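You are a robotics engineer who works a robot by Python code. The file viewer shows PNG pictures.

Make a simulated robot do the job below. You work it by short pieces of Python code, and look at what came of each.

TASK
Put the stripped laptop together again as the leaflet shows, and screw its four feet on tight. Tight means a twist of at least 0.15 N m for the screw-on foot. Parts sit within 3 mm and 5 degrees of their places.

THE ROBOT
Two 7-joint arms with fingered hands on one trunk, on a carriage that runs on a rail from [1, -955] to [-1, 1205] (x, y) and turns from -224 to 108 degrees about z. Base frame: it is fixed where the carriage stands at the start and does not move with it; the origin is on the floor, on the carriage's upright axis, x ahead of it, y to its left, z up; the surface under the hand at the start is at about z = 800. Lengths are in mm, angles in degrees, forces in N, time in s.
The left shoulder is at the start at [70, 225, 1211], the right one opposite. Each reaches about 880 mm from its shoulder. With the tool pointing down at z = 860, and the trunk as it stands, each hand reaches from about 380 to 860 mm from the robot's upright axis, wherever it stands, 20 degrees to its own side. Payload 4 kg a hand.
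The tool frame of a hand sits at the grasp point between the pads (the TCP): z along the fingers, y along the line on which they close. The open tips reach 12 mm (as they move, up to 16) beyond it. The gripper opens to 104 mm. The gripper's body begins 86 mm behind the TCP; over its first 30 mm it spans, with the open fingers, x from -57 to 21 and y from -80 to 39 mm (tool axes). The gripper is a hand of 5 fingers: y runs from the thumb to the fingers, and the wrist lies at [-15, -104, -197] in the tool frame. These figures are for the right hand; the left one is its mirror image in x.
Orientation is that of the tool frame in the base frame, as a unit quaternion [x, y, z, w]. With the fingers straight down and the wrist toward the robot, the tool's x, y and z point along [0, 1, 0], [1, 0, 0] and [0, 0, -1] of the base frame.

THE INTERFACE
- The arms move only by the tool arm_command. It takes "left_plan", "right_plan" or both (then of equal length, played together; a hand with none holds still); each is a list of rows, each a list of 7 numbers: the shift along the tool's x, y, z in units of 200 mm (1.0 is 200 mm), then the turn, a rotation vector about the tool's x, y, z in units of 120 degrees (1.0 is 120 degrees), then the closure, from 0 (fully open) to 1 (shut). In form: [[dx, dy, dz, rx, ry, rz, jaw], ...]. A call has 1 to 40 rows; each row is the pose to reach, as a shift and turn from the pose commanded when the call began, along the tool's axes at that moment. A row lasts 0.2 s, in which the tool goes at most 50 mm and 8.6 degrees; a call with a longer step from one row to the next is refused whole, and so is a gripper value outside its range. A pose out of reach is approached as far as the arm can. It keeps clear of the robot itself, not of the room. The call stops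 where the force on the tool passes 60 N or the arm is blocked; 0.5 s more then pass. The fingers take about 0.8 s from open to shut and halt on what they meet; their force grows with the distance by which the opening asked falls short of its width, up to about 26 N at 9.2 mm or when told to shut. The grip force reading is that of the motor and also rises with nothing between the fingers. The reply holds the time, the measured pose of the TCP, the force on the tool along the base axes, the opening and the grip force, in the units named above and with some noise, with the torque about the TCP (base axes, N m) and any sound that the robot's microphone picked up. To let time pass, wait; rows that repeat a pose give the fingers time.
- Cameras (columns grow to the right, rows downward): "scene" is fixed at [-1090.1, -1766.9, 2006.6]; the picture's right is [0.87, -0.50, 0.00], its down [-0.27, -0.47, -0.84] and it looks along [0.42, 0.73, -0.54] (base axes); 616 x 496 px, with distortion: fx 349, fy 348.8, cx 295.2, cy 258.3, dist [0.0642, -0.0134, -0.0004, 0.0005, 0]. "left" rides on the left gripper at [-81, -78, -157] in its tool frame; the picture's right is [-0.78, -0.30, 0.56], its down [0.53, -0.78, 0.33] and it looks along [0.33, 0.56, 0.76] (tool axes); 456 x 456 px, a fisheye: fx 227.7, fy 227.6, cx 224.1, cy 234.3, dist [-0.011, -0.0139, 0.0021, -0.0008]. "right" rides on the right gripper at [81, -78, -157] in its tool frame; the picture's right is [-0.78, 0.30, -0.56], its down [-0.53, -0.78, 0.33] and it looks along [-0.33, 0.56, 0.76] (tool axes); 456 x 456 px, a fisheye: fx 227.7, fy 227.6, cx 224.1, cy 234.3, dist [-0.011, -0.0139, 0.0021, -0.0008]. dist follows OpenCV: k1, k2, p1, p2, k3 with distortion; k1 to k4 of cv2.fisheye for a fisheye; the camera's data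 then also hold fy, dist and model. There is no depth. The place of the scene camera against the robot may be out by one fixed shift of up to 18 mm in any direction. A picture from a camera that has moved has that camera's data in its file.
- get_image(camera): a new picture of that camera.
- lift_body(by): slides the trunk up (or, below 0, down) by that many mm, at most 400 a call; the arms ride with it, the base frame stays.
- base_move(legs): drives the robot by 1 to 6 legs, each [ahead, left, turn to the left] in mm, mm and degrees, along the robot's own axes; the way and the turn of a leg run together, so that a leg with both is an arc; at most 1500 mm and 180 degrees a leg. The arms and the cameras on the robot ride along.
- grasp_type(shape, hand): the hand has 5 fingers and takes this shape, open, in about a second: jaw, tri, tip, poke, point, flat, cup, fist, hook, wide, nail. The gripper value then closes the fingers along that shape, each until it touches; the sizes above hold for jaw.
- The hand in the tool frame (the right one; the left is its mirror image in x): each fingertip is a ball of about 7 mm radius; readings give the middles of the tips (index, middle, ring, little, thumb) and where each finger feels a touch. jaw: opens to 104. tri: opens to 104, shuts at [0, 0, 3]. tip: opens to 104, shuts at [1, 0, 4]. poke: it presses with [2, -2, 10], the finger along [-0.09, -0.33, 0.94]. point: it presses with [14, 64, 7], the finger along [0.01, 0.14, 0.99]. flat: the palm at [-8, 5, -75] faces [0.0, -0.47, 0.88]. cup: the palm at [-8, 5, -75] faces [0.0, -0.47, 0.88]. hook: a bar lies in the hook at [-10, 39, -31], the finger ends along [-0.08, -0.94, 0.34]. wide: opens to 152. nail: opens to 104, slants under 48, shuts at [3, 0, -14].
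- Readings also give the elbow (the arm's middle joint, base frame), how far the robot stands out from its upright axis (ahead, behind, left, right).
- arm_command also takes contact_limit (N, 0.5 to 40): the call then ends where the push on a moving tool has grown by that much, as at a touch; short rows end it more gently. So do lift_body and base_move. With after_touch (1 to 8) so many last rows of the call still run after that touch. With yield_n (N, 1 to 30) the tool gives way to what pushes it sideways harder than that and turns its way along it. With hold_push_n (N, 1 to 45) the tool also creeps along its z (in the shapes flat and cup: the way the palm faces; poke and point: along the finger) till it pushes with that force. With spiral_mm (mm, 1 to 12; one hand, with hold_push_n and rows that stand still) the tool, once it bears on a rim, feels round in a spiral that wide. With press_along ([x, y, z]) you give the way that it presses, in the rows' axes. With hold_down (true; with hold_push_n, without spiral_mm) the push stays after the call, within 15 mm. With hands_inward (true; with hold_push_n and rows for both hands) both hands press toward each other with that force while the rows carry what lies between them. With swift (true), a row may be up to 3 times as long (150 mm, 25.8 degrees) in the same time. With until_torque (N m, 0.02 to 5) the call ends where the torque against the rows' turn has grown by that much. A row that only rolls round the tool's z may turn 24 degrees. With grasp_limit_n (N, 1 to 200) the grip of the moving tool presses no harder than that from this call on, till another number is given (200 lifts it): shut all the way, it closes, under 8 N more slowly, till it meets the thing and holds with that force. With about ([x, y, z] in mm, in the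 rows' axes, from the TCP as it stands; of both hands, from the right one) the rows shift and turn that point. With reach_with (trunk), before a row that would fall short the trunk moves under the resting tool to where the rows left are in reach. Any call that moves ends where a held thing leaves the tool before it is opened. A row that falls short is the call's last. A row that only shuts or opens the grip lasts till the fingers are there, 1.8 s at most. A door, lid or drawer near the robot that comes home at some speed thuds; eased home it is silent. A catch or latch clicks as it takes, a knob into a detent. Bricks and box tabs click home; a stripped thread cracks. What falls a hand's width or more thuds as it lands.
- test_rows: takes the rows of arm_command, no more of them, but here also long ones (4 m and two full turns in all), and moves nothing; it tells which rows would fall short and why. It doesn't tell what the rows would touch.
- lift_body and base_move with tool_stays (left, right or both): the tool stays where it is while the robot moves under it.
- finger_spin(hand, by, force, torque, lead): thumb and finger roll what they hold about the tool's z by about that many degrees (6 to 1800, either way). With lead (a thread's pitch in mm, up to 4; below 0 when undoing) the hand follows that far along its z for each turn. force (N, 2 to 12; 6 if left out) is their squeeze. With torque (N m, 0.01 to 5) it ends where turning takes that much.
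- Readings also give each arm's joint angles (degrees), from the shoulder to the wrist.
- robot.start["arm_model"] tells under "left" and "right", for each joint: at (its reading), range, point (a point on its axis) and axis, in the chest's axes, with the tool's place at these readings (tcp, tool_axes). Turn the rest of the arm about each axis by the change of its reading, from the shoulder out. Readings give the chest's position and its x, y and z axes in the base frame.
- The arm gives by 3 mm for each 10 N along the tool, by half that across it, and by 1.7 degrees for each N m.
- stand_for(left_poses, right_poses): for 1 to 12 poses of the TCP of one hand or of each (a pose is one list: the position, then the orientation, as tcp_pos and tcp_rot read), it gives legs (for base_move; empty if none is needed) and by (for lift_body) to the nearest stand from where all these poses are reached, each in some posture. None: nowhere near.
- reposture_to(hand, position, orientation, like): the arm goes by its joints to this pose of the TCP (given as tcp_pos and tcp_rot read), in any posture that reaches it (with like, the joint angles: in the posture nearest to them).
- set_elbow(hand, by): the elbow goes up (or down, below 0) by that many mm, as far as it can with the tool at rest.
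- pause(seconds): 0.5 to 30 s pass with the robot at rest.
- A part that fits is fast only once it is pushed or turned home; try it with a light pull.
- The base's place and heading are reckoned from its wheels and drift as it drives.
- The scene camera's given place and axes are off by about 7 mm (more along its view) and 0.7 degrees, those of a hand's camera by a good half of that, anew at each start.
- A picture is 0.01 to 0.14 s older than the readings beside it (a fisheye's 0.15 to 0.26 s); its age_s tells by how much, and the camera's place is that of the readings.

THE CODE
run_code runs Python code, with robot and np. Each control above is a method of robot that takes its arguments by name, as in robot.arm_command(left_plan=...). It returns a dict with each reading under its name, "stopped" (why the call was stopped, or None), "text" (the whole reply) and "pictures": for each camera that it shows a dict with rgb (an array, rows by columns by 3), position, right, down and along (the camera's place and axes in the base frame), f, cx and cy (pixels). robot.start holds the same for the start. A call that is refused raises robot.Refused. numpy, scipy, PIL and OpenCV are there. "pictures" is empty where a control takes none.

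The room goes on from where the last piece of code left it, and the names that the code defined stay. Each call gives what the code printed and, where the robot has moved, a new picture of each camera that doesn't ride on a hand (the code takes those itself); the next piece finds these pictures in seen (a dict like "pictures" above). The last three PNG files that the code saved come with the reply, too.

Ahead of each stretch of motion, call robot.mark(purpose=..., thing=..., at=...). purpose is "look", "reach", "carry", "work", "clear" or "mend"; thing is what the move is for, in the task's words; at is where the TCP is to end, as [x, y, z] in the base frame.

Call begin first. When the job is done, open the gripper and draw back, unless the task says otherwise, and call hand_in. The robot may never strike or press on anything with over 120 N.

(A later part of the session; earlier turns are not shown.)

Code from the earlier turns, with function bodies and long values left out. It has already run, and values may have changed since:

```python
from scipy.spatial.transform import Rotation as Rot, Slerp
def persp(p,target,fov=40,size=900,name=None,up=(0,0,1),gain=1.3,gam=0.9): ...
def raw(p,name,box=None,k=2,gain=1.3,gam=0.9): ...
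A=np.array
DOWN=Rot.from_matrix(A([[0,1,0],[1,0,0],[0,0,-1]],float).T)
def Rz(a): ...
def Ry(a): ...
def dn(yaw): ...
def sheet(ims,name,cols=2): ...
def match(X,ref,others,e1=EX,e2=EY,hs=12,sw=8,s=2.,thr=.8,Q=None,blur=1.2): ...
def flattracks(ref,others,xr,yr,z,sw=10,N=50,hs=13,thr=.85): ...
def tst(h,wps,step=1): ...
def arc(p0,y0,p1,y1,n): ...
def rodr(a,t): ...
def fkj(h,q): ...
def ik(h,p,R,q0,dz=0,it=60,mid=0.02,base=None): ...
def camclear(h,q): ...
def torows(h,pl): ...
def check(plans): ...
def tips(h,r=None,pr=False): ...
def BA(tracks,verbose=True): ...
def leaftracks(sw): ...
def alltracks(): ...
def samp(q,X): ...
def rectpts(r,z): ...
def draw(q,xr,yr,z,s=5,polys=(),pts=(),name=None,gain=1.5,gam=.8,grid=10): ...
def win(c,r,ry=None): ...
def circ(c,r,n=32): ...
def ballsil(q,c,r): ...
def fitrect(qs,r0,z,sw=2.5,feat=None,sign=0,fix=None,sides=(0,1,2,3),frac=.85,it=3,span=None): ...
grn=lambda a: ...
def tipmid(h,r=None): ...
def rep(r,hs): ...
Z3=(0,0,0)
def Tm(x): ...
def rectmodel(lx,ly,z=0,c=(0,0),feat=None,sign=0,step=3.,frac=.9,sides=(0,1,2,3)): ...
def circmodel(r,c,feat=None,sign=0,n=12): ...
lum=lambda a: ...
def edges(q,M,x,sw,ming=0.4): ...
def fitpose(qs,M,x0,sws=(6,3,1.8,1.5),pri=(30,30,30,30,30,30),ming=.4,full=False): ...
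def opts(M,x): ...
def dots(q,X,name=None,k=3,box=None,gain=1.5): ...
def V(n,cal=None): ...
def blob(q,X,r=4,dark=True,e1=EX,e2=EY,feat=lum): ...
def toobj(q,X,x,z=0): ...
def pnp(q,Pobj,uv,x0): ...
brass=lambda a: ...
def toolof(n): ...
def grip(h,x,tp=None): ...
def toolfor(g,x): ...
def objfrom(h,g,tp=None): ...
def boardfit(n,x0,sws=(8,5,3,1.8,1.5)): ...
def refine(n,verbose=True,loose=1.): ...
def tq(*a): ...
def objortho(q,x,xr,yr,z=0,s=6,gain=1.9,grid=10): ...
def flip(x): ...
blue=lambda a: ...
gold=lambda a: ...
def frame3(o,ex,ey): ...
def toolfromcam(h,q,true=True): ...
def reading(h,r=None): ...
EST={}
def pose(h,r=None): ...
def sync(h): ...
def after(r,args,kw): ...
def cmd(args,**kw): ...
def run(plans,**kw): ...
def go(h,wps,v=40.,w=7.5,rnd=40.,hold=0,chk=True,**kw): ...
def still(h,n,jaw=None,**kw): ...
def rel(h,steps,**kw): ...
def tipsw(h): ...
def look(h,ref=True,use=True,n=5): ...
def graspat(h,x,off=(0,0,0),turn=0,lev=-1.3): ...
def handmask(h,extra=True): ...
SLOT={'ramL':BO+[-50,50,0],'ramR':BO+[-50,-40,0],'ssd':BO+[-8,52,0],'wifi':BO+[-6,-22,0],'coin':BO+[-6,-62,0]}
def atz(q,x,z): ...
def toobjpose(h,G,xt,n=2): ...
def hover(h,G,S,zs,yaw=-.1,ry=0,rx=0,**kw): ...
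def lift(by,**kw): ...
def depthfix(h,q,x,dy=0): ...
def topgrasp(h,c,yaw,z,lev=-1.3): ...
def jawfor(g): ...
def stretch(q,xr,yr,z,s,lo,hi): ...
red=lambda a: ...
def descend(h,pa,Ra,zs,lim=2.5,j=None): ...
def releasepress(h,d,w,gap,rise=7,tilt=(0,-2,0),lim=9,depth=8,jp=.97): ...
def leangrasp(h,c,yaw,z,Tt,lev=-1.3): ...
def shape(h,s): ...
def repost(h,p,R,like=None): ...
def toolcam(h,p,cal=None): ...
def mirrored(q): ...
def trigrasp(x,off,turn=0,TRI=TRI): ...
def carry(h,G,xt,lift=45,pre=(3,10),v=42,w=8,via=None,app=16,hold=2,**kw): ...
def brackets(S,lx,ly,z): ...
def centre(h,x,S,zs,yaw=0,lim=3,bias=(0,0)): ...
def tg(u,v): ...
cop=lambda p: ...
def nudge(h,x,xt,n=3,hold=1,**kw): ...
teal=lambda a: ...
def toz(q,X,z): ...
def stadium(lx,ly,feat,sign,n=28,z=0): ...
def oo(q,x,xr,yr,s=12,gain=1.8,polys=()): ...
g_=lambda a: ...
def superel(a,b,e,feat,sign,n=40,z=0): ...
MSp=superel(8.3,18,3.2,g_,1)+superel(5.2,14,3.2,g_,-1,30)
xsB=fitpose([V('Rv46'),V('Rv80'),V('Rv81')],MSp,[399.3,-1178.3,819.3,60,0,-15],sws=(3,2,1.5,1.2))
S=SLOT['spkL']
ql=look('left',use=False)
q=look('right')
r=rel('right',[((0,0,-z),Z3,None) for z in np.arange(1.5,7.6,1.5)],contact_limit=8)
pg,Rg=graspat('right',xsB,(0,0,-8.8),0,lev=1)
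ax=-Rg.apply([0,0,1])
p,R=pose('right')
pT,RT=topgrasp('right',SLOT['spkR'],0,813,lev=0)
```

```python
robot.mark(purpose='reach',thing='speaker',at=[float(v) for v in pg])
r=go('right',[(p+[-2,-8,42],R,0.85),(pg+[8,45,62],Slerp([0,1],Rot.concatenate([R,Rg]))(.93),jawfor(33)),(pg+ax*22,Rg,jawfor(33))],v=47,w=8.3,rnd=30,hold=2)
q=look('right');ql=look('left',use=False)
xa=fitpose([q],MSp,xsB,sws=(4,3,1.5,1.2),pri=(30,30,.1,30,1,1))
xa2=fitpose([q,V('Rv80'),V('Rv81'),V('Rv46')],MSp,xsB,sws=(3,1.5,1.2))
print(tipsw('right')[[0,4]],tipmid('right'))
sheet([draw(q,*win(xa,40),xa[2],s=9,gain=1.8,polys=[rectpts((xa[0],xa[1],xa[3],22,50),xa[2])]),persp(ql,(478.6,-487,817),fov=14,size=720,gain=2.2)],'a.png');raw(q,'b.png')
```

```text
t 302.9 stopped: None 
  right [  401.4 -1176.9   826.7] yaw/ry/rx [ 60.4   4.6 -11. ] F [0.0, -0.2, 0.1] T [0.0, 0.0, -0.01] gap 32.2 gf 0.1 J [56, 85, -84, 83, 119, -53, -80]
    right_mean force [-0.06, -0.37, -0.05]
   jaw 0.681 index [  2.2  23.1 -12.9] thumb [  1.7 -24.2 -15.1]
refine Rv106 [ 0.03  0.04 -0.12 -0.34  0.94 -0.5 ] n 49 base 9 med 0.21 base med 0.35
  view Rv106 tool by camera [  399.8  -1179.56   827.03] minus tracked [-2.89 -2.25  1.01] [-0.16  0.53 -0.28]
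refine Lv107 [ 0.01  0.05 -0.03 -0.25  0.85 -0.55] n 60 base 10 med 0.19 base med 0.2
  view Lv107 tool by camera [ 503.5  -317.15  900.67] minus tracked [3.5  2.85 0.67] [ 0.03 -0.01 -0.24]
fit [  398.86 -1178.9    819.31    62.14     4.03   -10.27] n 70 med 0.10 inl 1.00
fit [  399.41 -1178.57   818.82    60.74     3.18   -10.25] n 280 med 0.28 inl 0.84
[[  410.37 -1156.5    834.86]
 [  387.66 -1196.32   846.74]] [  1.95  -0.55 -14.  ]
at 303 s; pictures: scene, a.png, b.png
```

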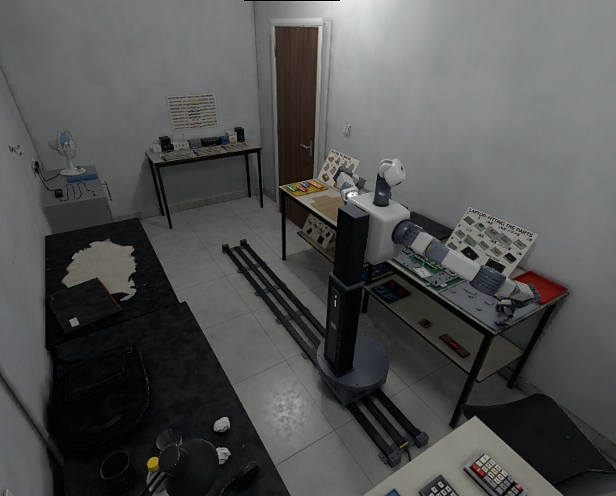

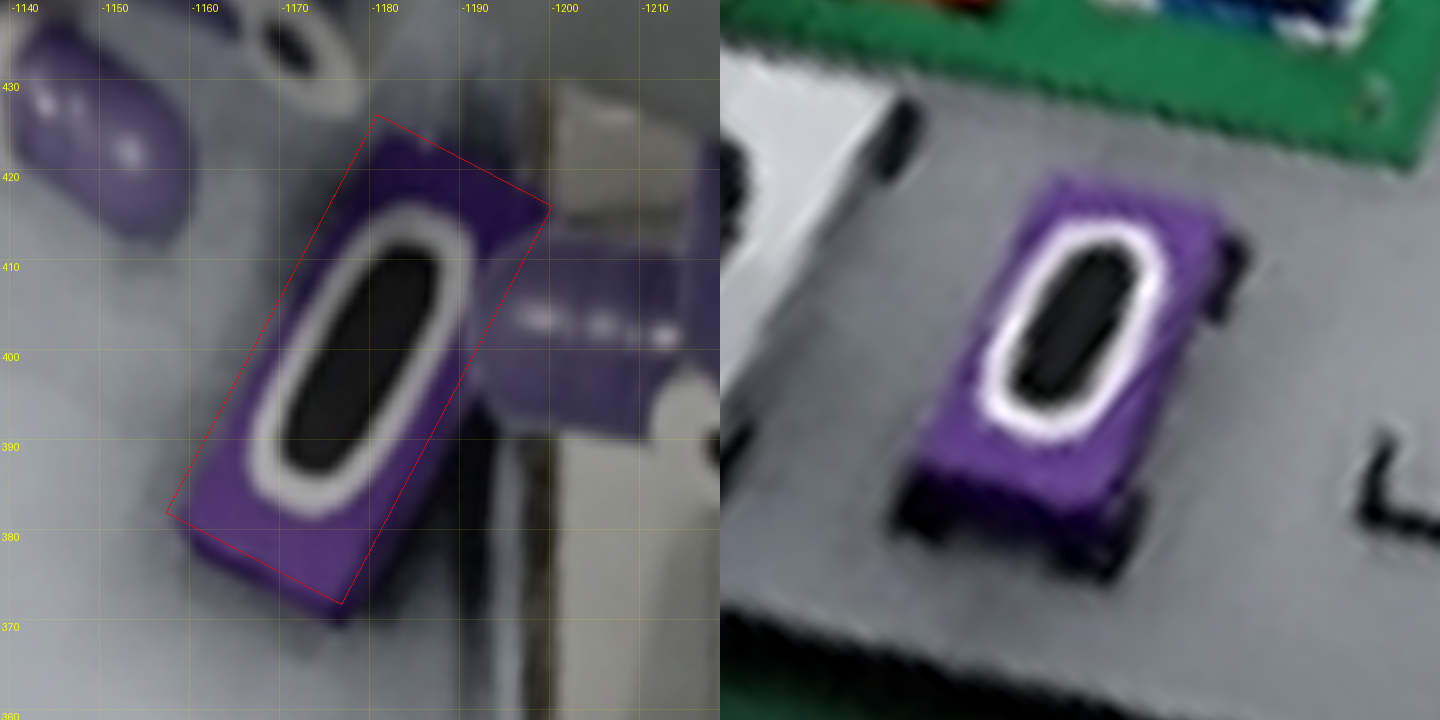

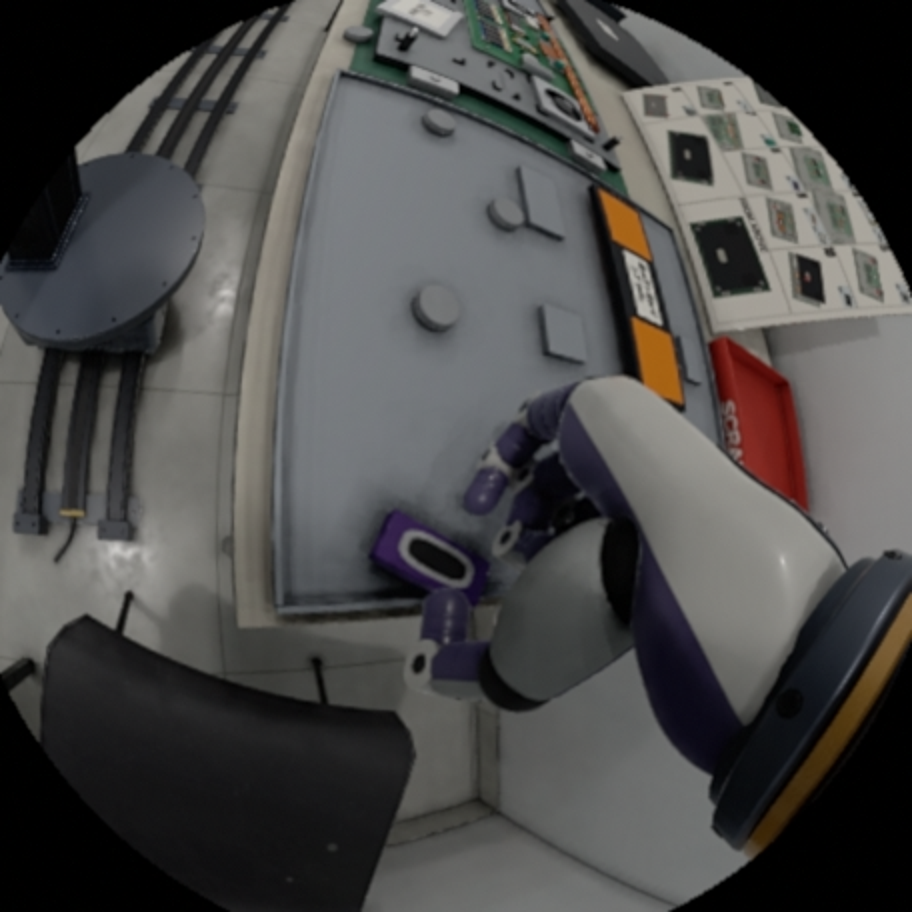

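```python
xg=(xa*2+xa2)/3
pg,Rg=graspat('right',xg,(0,0,-8.3),0,lev=-1);ax=-Rg.apply([0,0,1])
r=run({'right':[(pg+ax*d,Rg,jawfor(31)) for d in (16,10)]})
r=run({'right':[(pg+ax*d,Rg,jawfor(31)) for d in (6.5,4,2,0.7,0)]},contact_limit=2)
r=still('right',3,1.0,grasp_limit_n=6)
q=look('right')
xa=fitpose([q],MSp,xg,sws=(3,1.5,1.2),pri=(30,30,.1,30,1,1));G=grip('right',xa,q['tool']);print(G[0],G[1].as_euler('zyx',degrees=True))
draw(q,*win(xa,35),xa[2],s=9,gain=1.8,name='a.png',polys=[rectpts((xa[0],xa[1],xa[3],22,50),xa[2])])
```

```text
! tracked [  401.48 -1180.03   814.64] read [  404.7 -1177.2   814.6]
t 303.7 stopped: None 
  right [  404.7 -1177.2   814.6] yaw/ry/rx [61.9  3.  -9.8] F [-0.4, -0.7, 0.9] T [0.0, 0.01, 0.01] gap 32.2 gf 0.0 J [54, 84, -84, 81, 123, -52, -86]
   jaw 0.699 index [  2.2  23.1 -12.9] thumb [  1.9 -23.  -14.8]
t 305.0 stopped: None 
  right [  402.8 -1180.6   805.5] yaw/ry/rx [62.   3.1 -9.9] F [-0.4, -1.0, -0.3] T [-0.02, -0.02, 0.0] gap 32.2 gf 0.0 J [53, 83, -84, 79, 124, -51, -87]
   jaw 0.699 index [  2.2  23.1 -12.9] thumb [  1.9 -23.  -14.8]
t 306.9 stopped: None 
  right [  402.8 -1181.4   806.6] yaw/ry/rx [62.   3.1 -9.9] F [-0.7, -1.0, 2.2] T [0.0, 0.02, 0.0] gap 16.5 gf 5.5 J [53, 84, -84, 79, 124, -51, -87]
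    right_mean force [-0.11, 0.23, 0.69]
    right_touch [[0.1, 9.5, -9.1], None, None, None, [1.0, -12.0, -10.3]]
   jaw 1.000 index [  2.2  14.6 -13.5] thumb [  2.9 -16.8 -15.2]
refine Rv108 [ 0.12 -0.13 -0.18  0.42  1.48 -0.75] n 42 base 9 med 0.19 base med 0.23
  view Rv108 tool by camera [  401.37 -1182.53   805.9 ] minus tracked [ 0.47 -0.87  1.11] [-0.31 -0.08  0.21]
fit [  397.7  -1179.19   819.15    62.66     2.91   -10.22] n 70 med 0.13 inl 0.94
[  4.39  -1.16 -13.4 ] [ -89.19    0.45 -179.67]
at 307 s; pictures: scene, a.png
```

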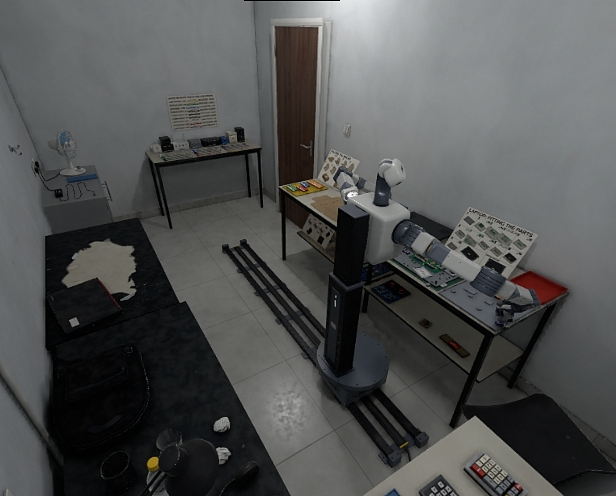

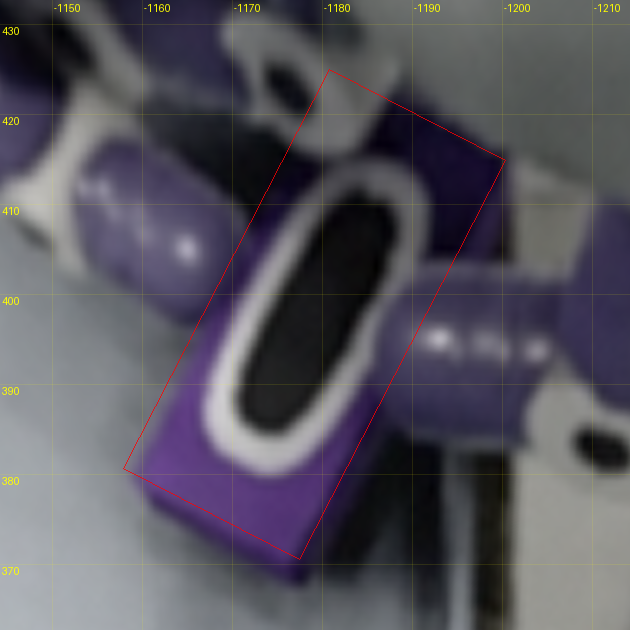

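```python
S=SLOT['spkR'];xt=[S[0],S[1],835,0,0,0]
robot.mark(purpose='carry',thing='speaker',at=[480,-792,811])
r=carry('right',G,xt,lift=42,pre=(4,12),v=44,w=8,app=14)
q=look('right')
xa=fitpose([q],MSp,objfrom('right',G),sws=(3,1.5,1.2),pri=(30,30,.1,30,3,3));Gn=grip('right',xa,q['tool']);print(Gn[0])
xd,o=depthfix('right',q,xa);print('depthfix',xd,o)
draw(q,*win(S,30,40),815.3,s=11,gain=2.2,polys=[brackets(S,23,51,815.3),brackets(S,26.5,54.7,815.3)],name='a.png')
```

```text
t 310.4 stopped: None 
  right [ 479.9 -789.9  823.5] yaw/ry/rx [-0.6 -0.5  0.8] F [0.0, 0.5, 0.1] T [-0.01, -0.01, 0.03] gap 16.3 gf 5.7 J [53, 48, -85, 119, 20, -73, 81]
    right_mean force [-0.21, 0.34, -0.37]
    right_touch [[-0.7, 10.2, -9.4], None, None, None, [0.3, -11.5, -7.6]]
   jaw 1.000 index [  2.2  14.6 -13.5] thumb [  2.9 -16.8 -15.2]
refine Rv109 [ 0.1  -0.13 -0.11  1.31  0.47  0.81] n 53 base 5 med 0.22 base med 0.53
  view Rv109 tool by camera [ 478.84 -790.45  823.79] minus tracked [-0.84  2.05  2.22] [ 0.23 -0.05 -0.08]
fit [ 476.94 -785.55  837.23   -0.03   -0.88   -2.49] n 70 med 0.12 inl 0.93
[  5.04  -1.89 -13.4 ]
depthfix [ 477.72 -786.39  835.68   -0.03   -0.88   -2.49] [  4.19  -1.1  -11.85]
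at 310 s; pictures: scene, a.png
```

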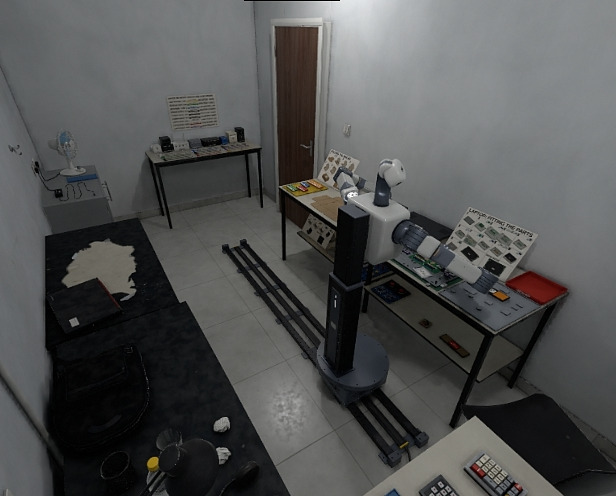

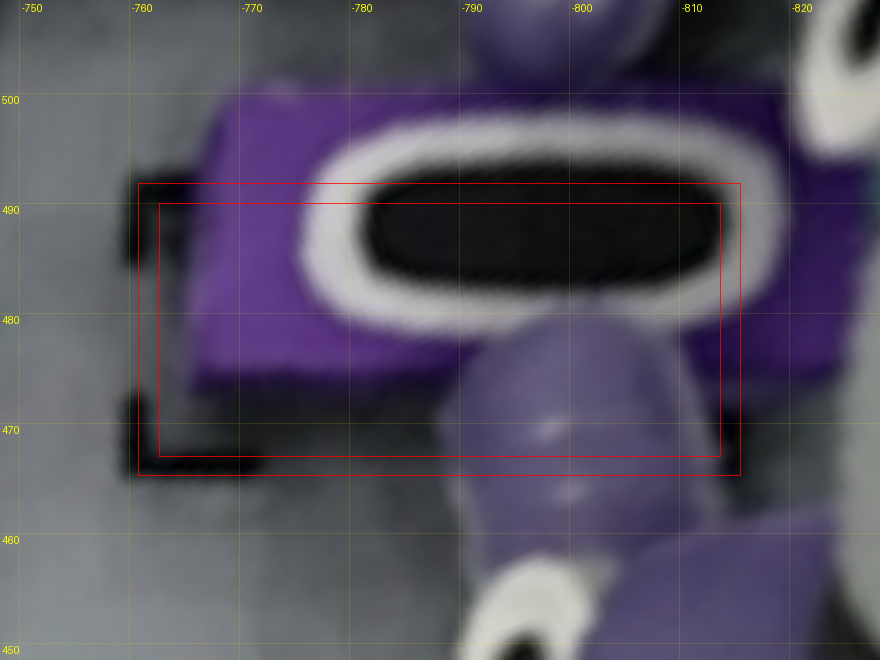

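```python
pur=lambda a:a[...,2]-a[...,1]
MSq=MSp+rectmodel(22,50,0,feat=pur,sign=1,step=2.)
ql=look('left',use=False)
for x0 in ([477.5,-786.4,835.6,0,0,0],[477.5,-786.4,835.6,0,-10,-12]):
    xa=fitpose([q],MSq,x0,sws=(3,2,1.5,1.2),pri=(30,30,2,30,30,30))
    xa2=fitpose([q,ql],(MSq,MSp),xa,sws=(2,1.5,1.2),pri=(30,30,5,30,30,30))
p_,R_=Tm(xa);box=[p_+R_.apply(rectpts((0,0,0,22,50),z)) for z in (0,-10)]
sheet([draw(q,*win(S,30,45),815.3,s=9,gain=2.2,polys=box),persp(ql,xa[:3],fov=8,size=540,gain=2.2)],'a.png')
```

```text
refine Lv110 [ 0.03  0.11 -0.09 -0.66  1.37 -0.31] n 57 base 7 med 0.19 base med 0.19
  view Lv110 tool by camera [ 503.06 -317.39  901.09] minus tracked [3.06 2.61 1.09] [ 0.05  0.   -0.26]
fit [ 477.28 -785.81  836.44   -1.36   -1.4    -4.53] n 113 med 0.14 inl 0.95
fit [ 477.98 -786.57  835.04   -1.81   -2.9    -5.42] n 180 med 0.12 inl 0.96
fit [ 477.27 -785.8   836.46   -1.43   -1.48   -4.66] n 113 med 0.14 inl 0.94
fit [ 477.98 -786.56  835.03   -1.81   -2.91   -5.43] n 180 med 0.12 inl 0.96
at 310 s; pictures: a.png
```

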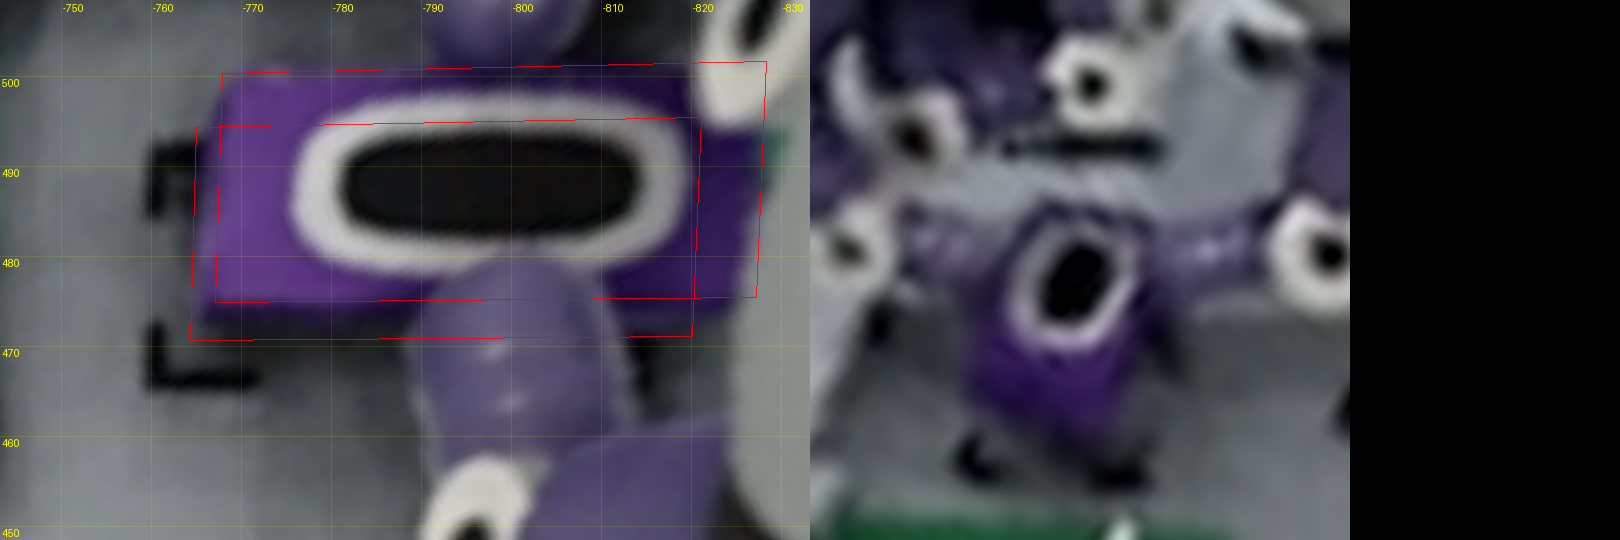

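```python
x1=xa2.copy();x1[4]=-6.5
x1=fitpose([q,ql],(MSq,MSp),x1,sws=(2,1.5,1.2),pri=(30,30,5,30,.3,30))
Gn=grip('right',x1,q['tool'])
r=nudge('right',x1,[S[0]+0.3,S[1]+0.2,828,0,-2.5,-1.0],n=3,hold=2,contact_limit=2)
q=look('right');ql=look('left',use=False)
x2=objfrom('right',Gn)
x2=fitpose([q,ql],(MSq,MSp),x2,sws=(2,1.5,1.2),pri=(30,30,1,30,1,3))
p_,R_=Tm(x2);box=[p_+R_.apply(rectpts((0,0,0,22,50),z)) for z in (0,-10)]
sheet([draw(q,*win(S,30,45),815.3,s=9,gain=2.2,polys=[brackets(S,23,51,815.3),brackets(S,26.5,54.7,815.3)]),persp(ql,x2[:3],fov=8,size=540,gain=2.2)],'a.png')
```

```text
fit [ 478.45 -787.13  833.96   -2.13   -6.38   -6.07] n 183 med 0.12 inl 0.94
t 311.5 stopped: None 
  right [ 480.5 -789.7  815.9] yaw/ry/rx [1.  3.7 5.6] F [1.0, -0.6, 0.3] T [0.0, -0.03, 0.02] gap 16.2 gf 6.2 J [53, 50, -84, 117, 28, -65, 77]
    right_mean force [-0.08, -0.06, -0.35]
    right_touch [[-0.8, 10.0, -8.1], None, None, None, [-2.5, -12.7, -8.2]]
   jaw 1.000 index [  2.2  14.6 -13.5] thumb [  0.9 -16.7 -15.5]
refine Rv111 [ 0.14 -0.03  0.1   0.04  0.67  0.42] n 45 base 5 med 0.27 base med 0.53
  view Rv111 tool by camera [ 479.35 -790.35  816.28] minus tracked [ 0.79  0.09 -1.29] [-0.12  0.12  0.1 ]
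refine Lv112 [ 0.03  0.12 -0.06 -0.47  2.22  0.19] n 53 base 7 med 0.18 base med 0.19
  view Lv112 tool by camera [ 503.38 -317.02  900.76] minus tracked [3.38 2.98 0.76] [ 0.04 -0.01 -0.23]
fit [ 479.55 -788.66  826.31    4.3    -1.77   -2.92] n 185 med 0.12 inl 0.93
at 312 s; pictures: scene, a.png
```

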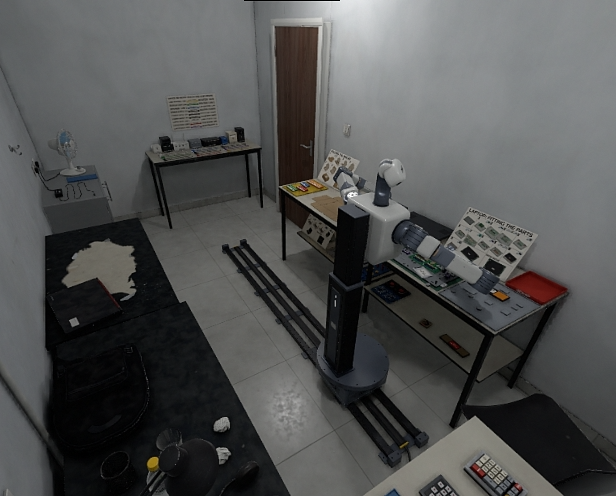

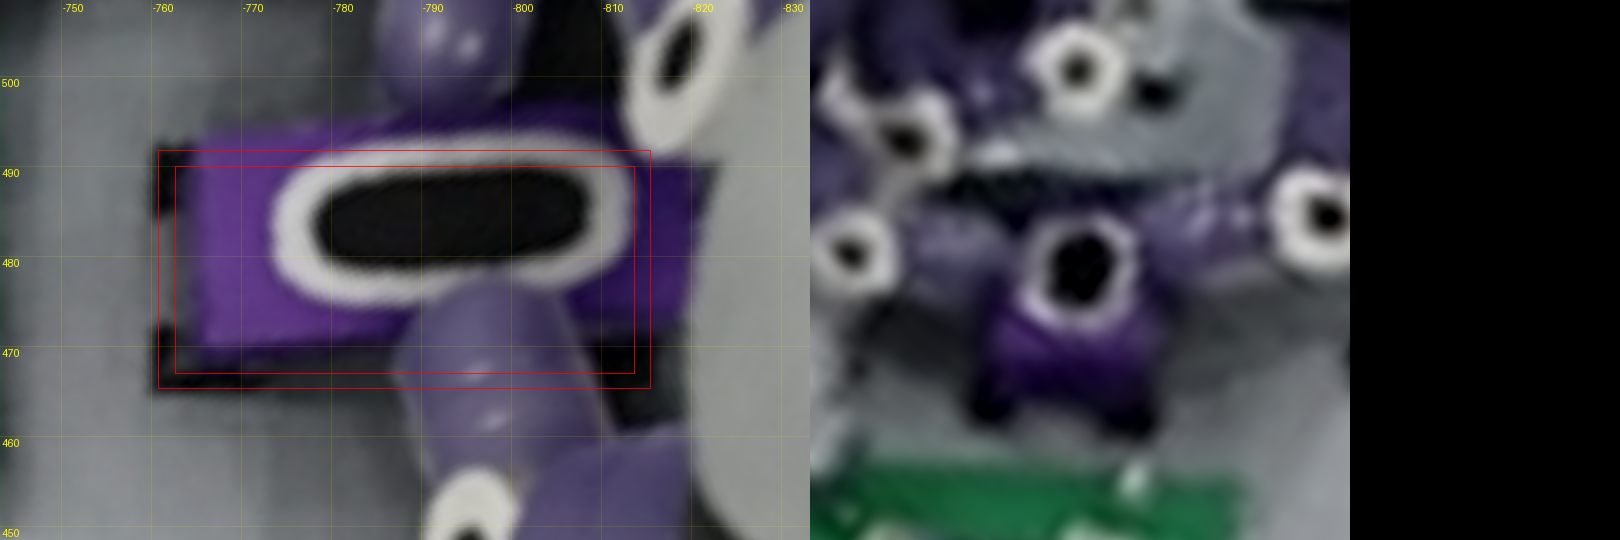

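```python
for x0 in ([479,-788.7,826,0,-3,-9],[479,-788.7,826,2,-3,-6]):
    x3_=fitpose([q],MSq,x0,sws=(1.8,1.5,1.2),pri=(30,30,1,30,3,30))
x3_=fitpose([q],MSq,[479,-788.7,826,0,-3,-9],sws=(1.8,1.5,1.2),pri=(30,30,1,30,3,.3))
p_,R_=Tm(x3_);box=[p_+R_.apply(rectpts((0,0,0,22,50),z)) for z in (0,-10)];print(box[1])
sheet([draw(q,*win(S,25,40),815.3,s=12,gain=3,polys=box),draw(q,*win(S,25,40),815.3,s=12,gain=3)],'a.png',cols=1)
```

```text
fit [ 479.62 -788.64  826.25    3.81   -0.43   -3.88] n 115 med 0.14 inl 0.92
fit [ 479.62 -788.7   826.23    3.93   -0.55   -3.56] n 114 med 0.15 inl 0.90
fit [ 479.67 -788.19  825.93    1.67   -1.11   -8.97] n 115 med 0.19 inl 0.83
[[ 490.13 -764.72  812.3 ]
 [ 491.59 -814.08  820.12]
 [ 469.6  -814.78  819.8 ]
 [ 468.14 -765.42  811.98]]
at 312 s; pictures: a.png
```

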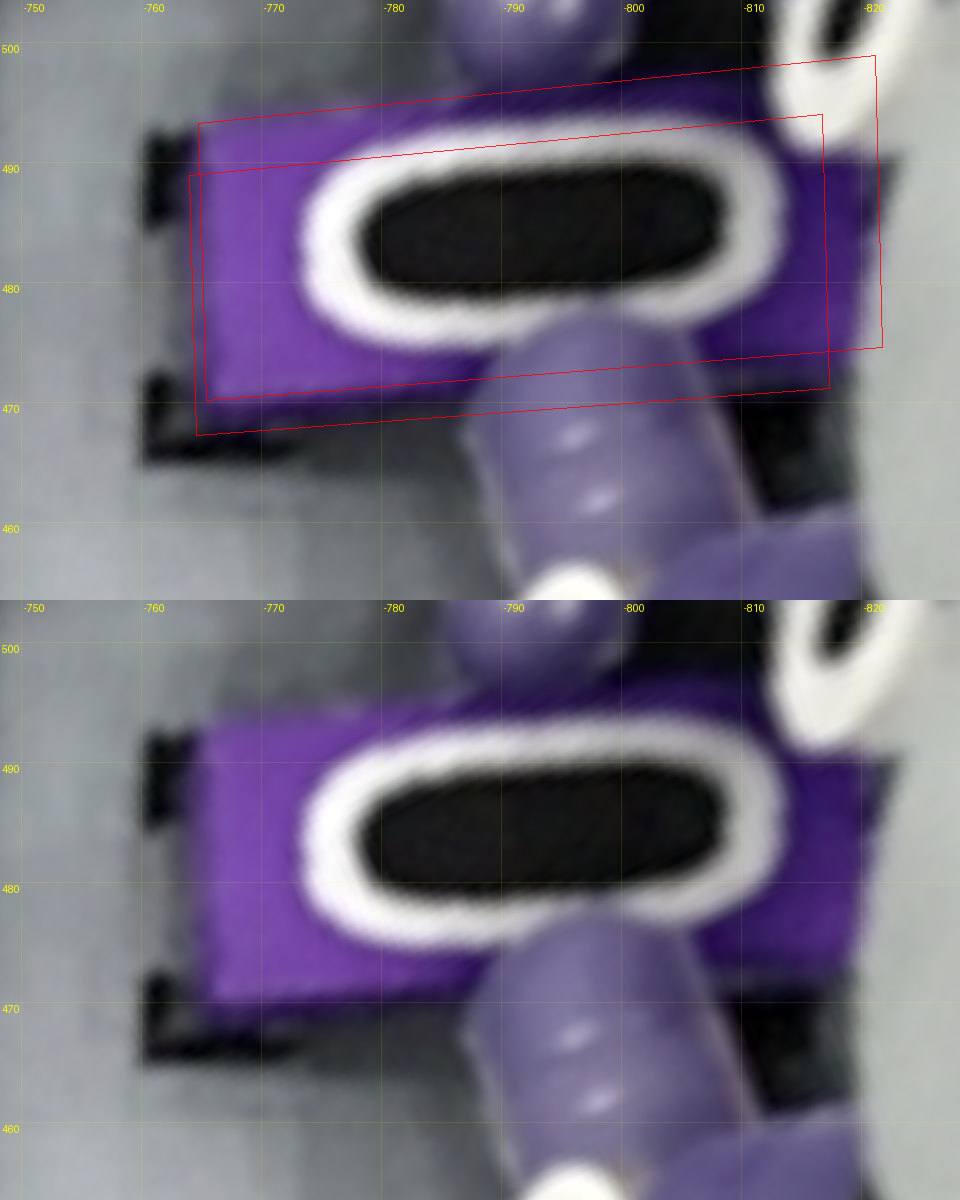

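```python
d=A([-0.7,0.8,0]);w=A([-1.5,-1.0,-3.3])
r=rel('right',[(d*.6+[0,0,.3],w*.6,None),(d,w,None)])
r=rel('right',[((0,0,-z),Z3,None) for z in (1.2,2.4,3.6,4.8,6)],contact_limit=2)
q=look('right');ql=look('left',use=False)
x2=fitpose([q,ql],(MSq,MSp),[478.8,-788,824,0,-1,-1],sws=(3,2,1.5,1.2),pri=(30,30,2,30,3,10))
sheet([draw(q,*win(S,30,45),815.3,s=9,gain=2.6,polys=[brackets(S,23,51,815.3),brackets(S,26.5,54.7,815.3)]),persp(ql,x2[:3],fov=8,size=540,gain=2.2)],'a.png')
```

```text
t 312.4 stopped: None 
  right [ 479.7 -789.7  816.2] yaw/ry/rx [-2.5  2.3  4.3] F [-0.3, 0.6, 1.0] T [0.01, 0.01, -0.03] gap 16.2 gf 6.0 J [52, 48, -83, 118, 24, -70, 81]
    right_touch [[-1.1, 10.5, -8.7], None, None, None, [-1.0, -12.6, -7.9]]
   jaw 1.000 index [  2.2  14.6 -13.5] thumb [  0.9 -16.7 -15.5]
t 313.8 stopped: stopped in row 4 (right hand): the force on the tool changed by as much as was asked; the commanded pose now lies on the row's line, as far along as the tool got 
  right [ 478.5 -789.2  814.6] yaw/ry/rx [-2.4  2.4  4.2] F [-0.8, 0.6, 0.4] T [-0.01, 0.03, 0.07] gap 16.2 gf 6.0 J [52, 48, -83, 117, 24, -70, 81]
    right_touch [[-1.0, 10.4, -7.6], None, None, None, [-1.2, -12.0, -8.8]]
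   jaw 1.000 index [  2.2  14.6 -13.5] thumb [  1.6 -16.6 -14.8]
refine Rv113 [ 0.21  0.02  0.01 -0.82  0.57  0.39] n 46 base 4 med 0.27 base med 1.21
  view Rv113 tool by camera [ 477.86 -790.1   814.72] minus tracked [-0.86 -0.42 -0.46] [ 0.    0.12 -0.06]
refine Lv114 [ 0.04  0.09 -0.05 -0.82  2.22  0.5 ] n 48 base 6 med 0.14 base med 0.23
  view Lv114 tool by camera [ 503.33 -317.1   900.67] minus tracked [3.33 2.9  0.67] [ 0.04  0.01 -0.23]
fit [ 478.25 -787.95  824.87    0.07    0.29   -2.65] n 180 med 0.12 inl 0.93
at 314 s; pictures: scene, a.png
```

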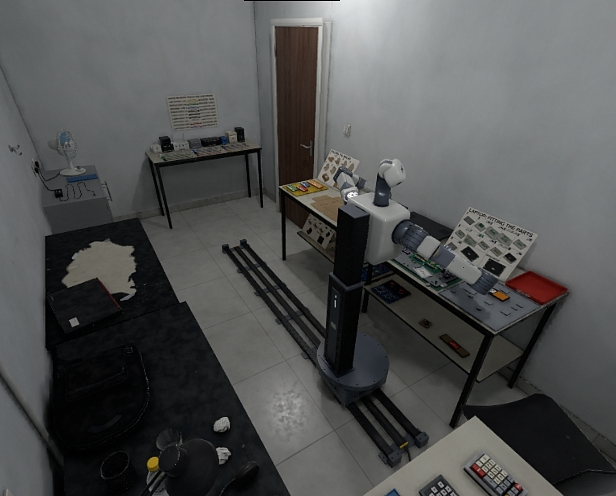

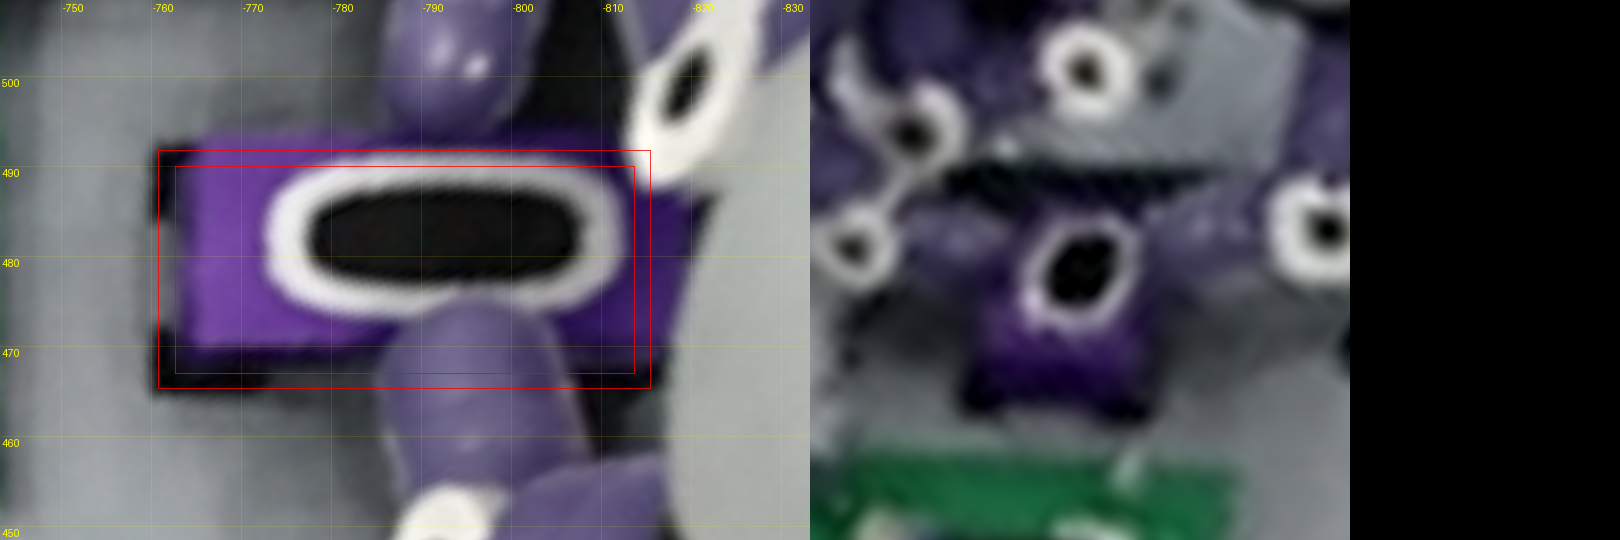

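```python
r=rel('right',[((0.1,0.5,0),Z3,None),((0.2,1.0,0),Z3,None),((0.3,1.5,0),Z3,None),((0.3,1.7,0),Z3,None),((0.3,1.7,0),Z3,None)],hold_push_n=2)
r=rel('right',[((0,-0.2,0.8),Z3,jawfor(27)),((0,-0.2,4),Z3,jawfor(27)),((0,0,10),(-2,-2,1),jawfor(27)),((0.5,-1.5,11),(-4.2,-3.7,2),0.95),((0.5,-1.5,11),(-4.2,-3.7,2),0.95)])
q=look('right');ql=look('left',use=False)
x2=fitpose([q,ql],(MSq,MSp),[478.6,-788,823.5,0,0,0],sws=(3,2,1.5,1.2),pri=(30,30,2,30,3,10))
sheet([draw(q,*win(S,30,45),815.3,s=9,gain=2.6,polys=[brackets(S,23,51,815.3),brackets(S,26.5,54.7,815.3)]),persp(ql,x2[:3],fov=8,size=540,gain=2.2)],'a.png')
```

```text
t 314.9 stopped: None 
  right [ 479.2 -789.   814. ] yaw/ry/rx [-2.5  2.2  4.3] F [-1.2, -1.5, 1.2] T [0.02, 0.0, 0.0] gap 16.2 gf 5.6 J [52, 48, -83, 117, 24, -70, 81]
    right_touch [[-0.5, 10.3, -8.5], None, None, None, [-0.8, -12.2, -8.7]]
   jaw 1.000 index [  2.2  14.6 -13.5] thumb [  1.6 -16.6 -14.8]
t 317.0 stopped: None 
  right [ 480.3 -791.2  824. ] yaw/ry/rx [-0.2 -1.1 -0.2] F [-0.3, 0.3, 0.4] T [-0.01, -0.02, 0.0] gap 11.1 gf 0.1 J [52, 47, -84, 120, 19, -74, 80]
   jaw 0.950 index [  3.8  10.9 -13.1] thumb [  2.  -13.1 -15.3]
refine Rv115 [ 0.08 -0.1   0.07 -0.3   0.71 -0.33] n 55 base 5 med 0.27 base med 0.65
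  view Rv115 tool by camera [ 479.8  -790.37  824.37] minus tracked [ 0.3  -0.07 -0.59] [-0.32  0.18  0.05]
refine Lv116 [ 0.04  0.12 -0.07 -0.49  2.24  0.03] n 54 base 8 med 0.17 base med 0.19
  view Lv116 tool by camera [ 503.32 -317.02  900.88] minus tracked [3.32 2.98 0.88] [ 0.05 -0.02 -0.24]
fit [ 479.01 -786.81  823.37    1.37    1.74    0.81] n 181 med 0.11 inl 0.94
at 317 s; pictures: scene, a.png
```

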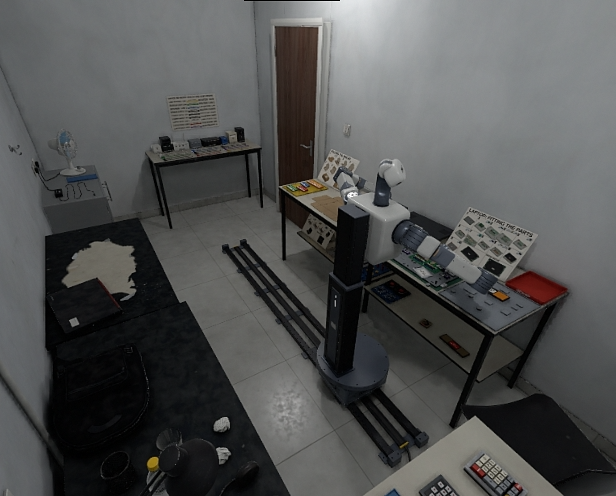

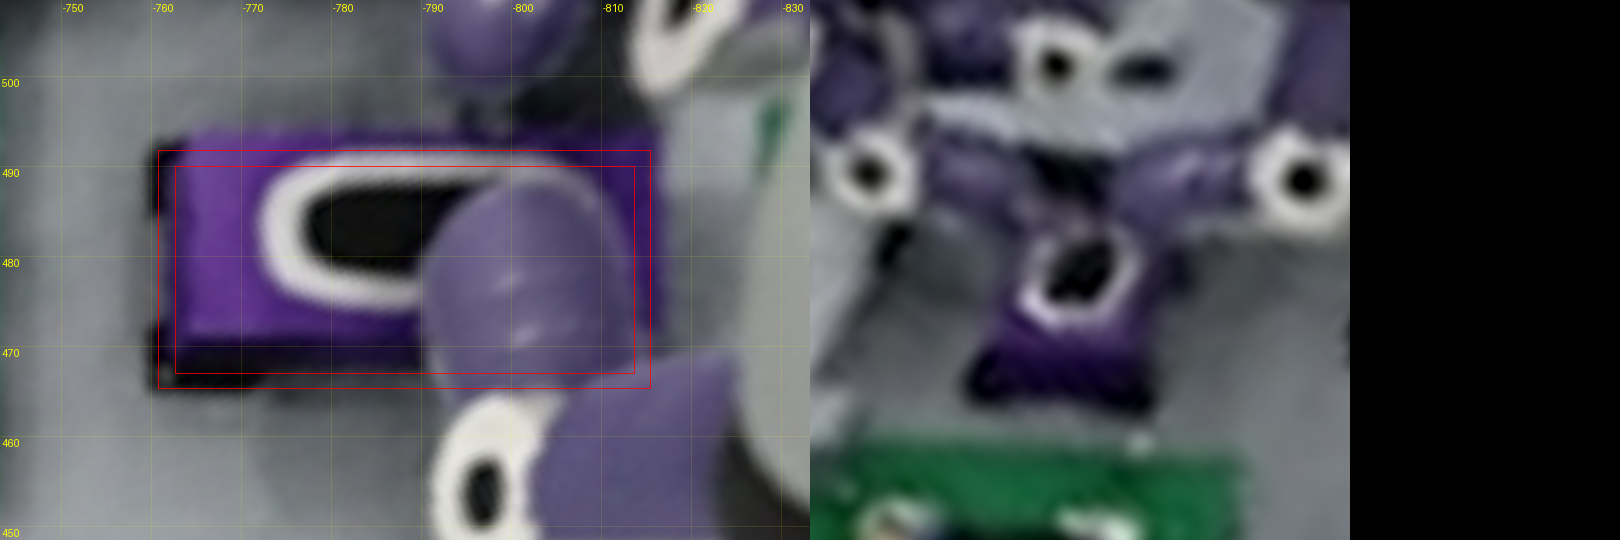

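```python
robot.mark(purpose='work',thing='speaker',at=[480,-790,817])
r=rel('right',[((0,0,-z),Z3,None) for z in np.arange(3,15,1.7)],contact_limit=8)
print([l for l in r['text'].split('\n') if 'heard' in l])
sheet([draw(V(n),(340,460),(-770,-630),818.8,s=5,gain=1.5) for n in ('Rv71','Rv85')]+[draw(V(n),(355,455),(-600,-460),815.3,s=5,gain=1.8) for n in ('Lv116','Lv107')],'a.png',cols=2)
for h in ('left','right'):
    p,R=pose(h);a=A([396,-698,826.]);b=A([405,-525,826.]);up=A([0,0,50.]);y0=-75 if h=='left' else 0;y1=-180 if h=='left' else 180
    w_=[(p+up,R)]+arc(p+up,y0,a+up,-15.3,3)+[(a,dn(-15.3)),(a+up,dn(-15.3))]+arc(a+up,-15.3,b+up,y1,10)+[(b,dn(y1))]
    print(h,tst(h,w_))
```

```text
t 319.2 stopped: stopped in row 8 (right hand): the force on the tool changed by as much as was asked; the commanded pose now lies on the row's line, as far along as the tool got 
  right [ 480.7 -788.6  816.1] yaw/ry/rx [-0.3 -1.3 -0. ] F [0.3, -0.6, 2.9] T [0.04, 0.0, 0.02] gap 5.6 gf 0.1 J [52, 47, -84, 118, 18, -73, 80]
    right_touch [[7.2, 7.7, -6.5], None, None, None, [2.4, -11.9, -6.6]]
   jaw 0.950 index [  3.7  10.1 -13.3] thumb [  2.1 -11.2 -14.8]
[]
left left hand would fall short: row 3, 4, 5, 6, 7, 8 (row 3: joint 5, 7 at its end (1 is at the shoulder); short by 7.0 mm and 1.0 degrees; another posture of the arm reaches the last pose; with reach_with the robot looks for a place from which the rows are in reach)
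right every row is in reach
at 319 s; pictures: scene, a.png
```

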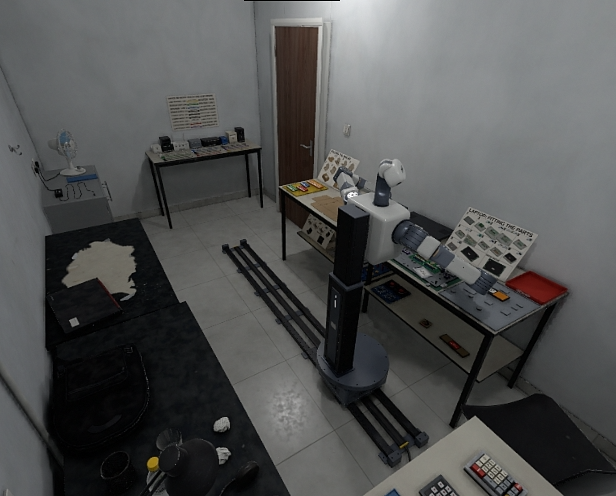

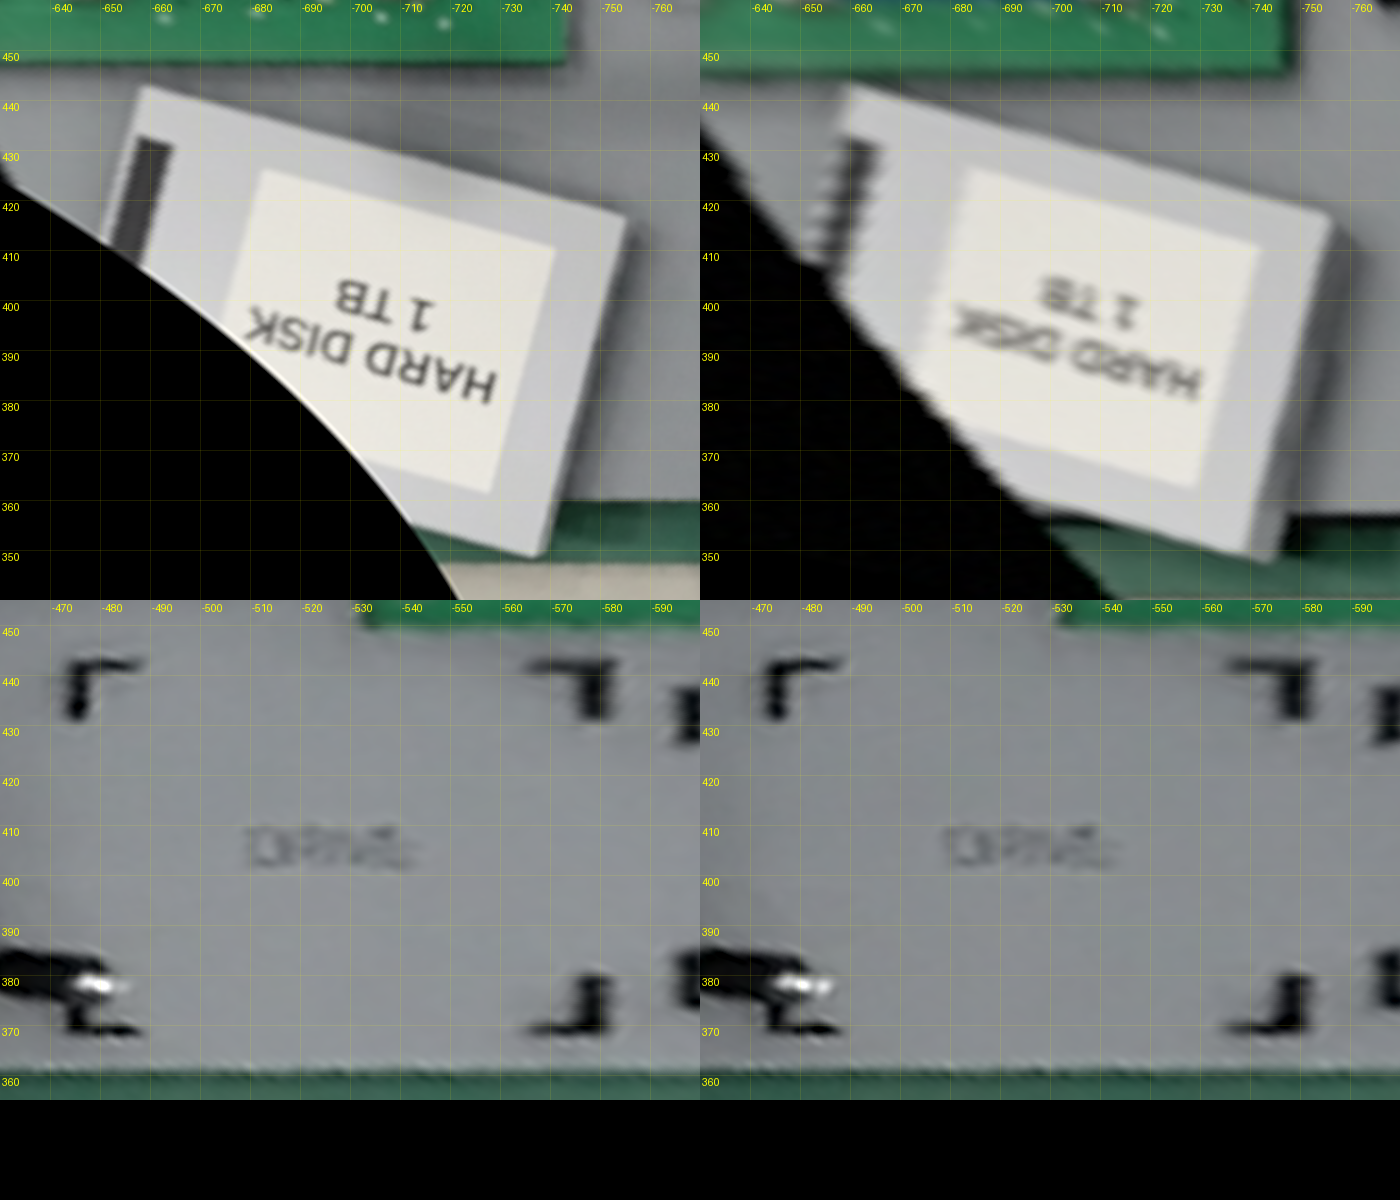

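```python
xD=A([395.9,-698.1,818.8,-15.1,0,0])
p_,R_=Tm(xD)
Rg=Rz(xD[3])*Ry(-3.3)*DOWN;mid=p_+R_.apply([0,-9,-0.4]);pg=mid-Rg.apply([0.3,-0.5,3.5]);print(pg)
p,R=pose('right')
robot.mark(purpose='reach',thing='hard disk',at=[float(v) for v in pg])
r=go('right',[(p+[-4,4,26],R,0.8),(pg+[0,0,30],Rg,0.0)],v=40,rnd=25)
shape('right','tri')
r=go('right',[(pg+[0,0,16],Rg,0.24)],v=10,hold=1)
q=look('right')
MD=rectmodel(70,100,0,feat=lum,sign=1,step=3)
xa=fitpose([q],MD,xD,sws=(3,1.5,1.2),pri=(30,30,.1,30,.1,.1))
print(tipsw('right'))
draw(q,*win(xD,70),818.8,s=6,gain=1.6,name='a.png',polys=[rectpts((xa[0],xa[1],xa[3],70,100),xa[2])])
```

```text
[ 393.76 -707.16  821.92]
t 320.8 stopped: None 
  right [ 392.8 -705.5  850.4] yaw/ry/rx [-15.1  -3.1  -0.7] F [0.0, 0.2, 1.0] T [0.02, 0.0, -0.01] gap 91.6 gf 0.0 J [46, 29, -86, 129, 8, -109, 99]
   jaw 0.000 index [-0.2 59.1  2.3] thumb [  1.  -58.3   2.4]
t 321.8 stopped: None 
  right [ 393.3 -705.7  850.4] yaw/ry/rx [-15.1  -3.1  -0.7] F [-0.5, 0.1, 0.1] T [0.0, 0.01, 0.01] gap 99.5 gf 0.0 J [46, 29, -86, 129, 8, -109, 99]
[[8.6, 57.3, 3.6], [-8.9, 51.5, 4.3], [-25.1, -6.8, -54.9], [-35.9, -8.2, -62.4], [0.4, -58.5, 1.5]]
t 323.3 stopped: None 
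  right [ 394.8 -707.3  836.6] yaw/ry/rx [-15.1  -3.1  -0.7] F [0.0, 0.1, -0.2] T [-0.02, -0.01, -0.03] gap 80.0 gf 0.2 J [46, 29, -88, 128, 8, -107, 100]
   jaw 0.240 index [ 8.8 46.7  4.1] thumb [ -0.1 -46.7   3.2]
refine Rv117 [ 0.04 -0.03  0.15  0.4   0.38 -0.56] n 52 base 1 med 0.23 base med 0.15
  view Rv117 tool by camera [ 392.69 -706.7   837.85] minus tracked [-1.07  0.46 -0.07] [0.13 0.23 0.1 ]
fit [ 396.6  -697.47  818.85  -15.14   -0.06   -0.02] n 83 med 0.22 inl 0.89
[[ 440.23 -710.33  836.25]
 [ 434.74 -727.18  836.98]
 [ 377.12 -727.44  893.49]
 [ 372.83 -739.44  899.93]
 [ 347.79 -694.76  832.17]]
at 323 s; pictures: scene, a.png
```

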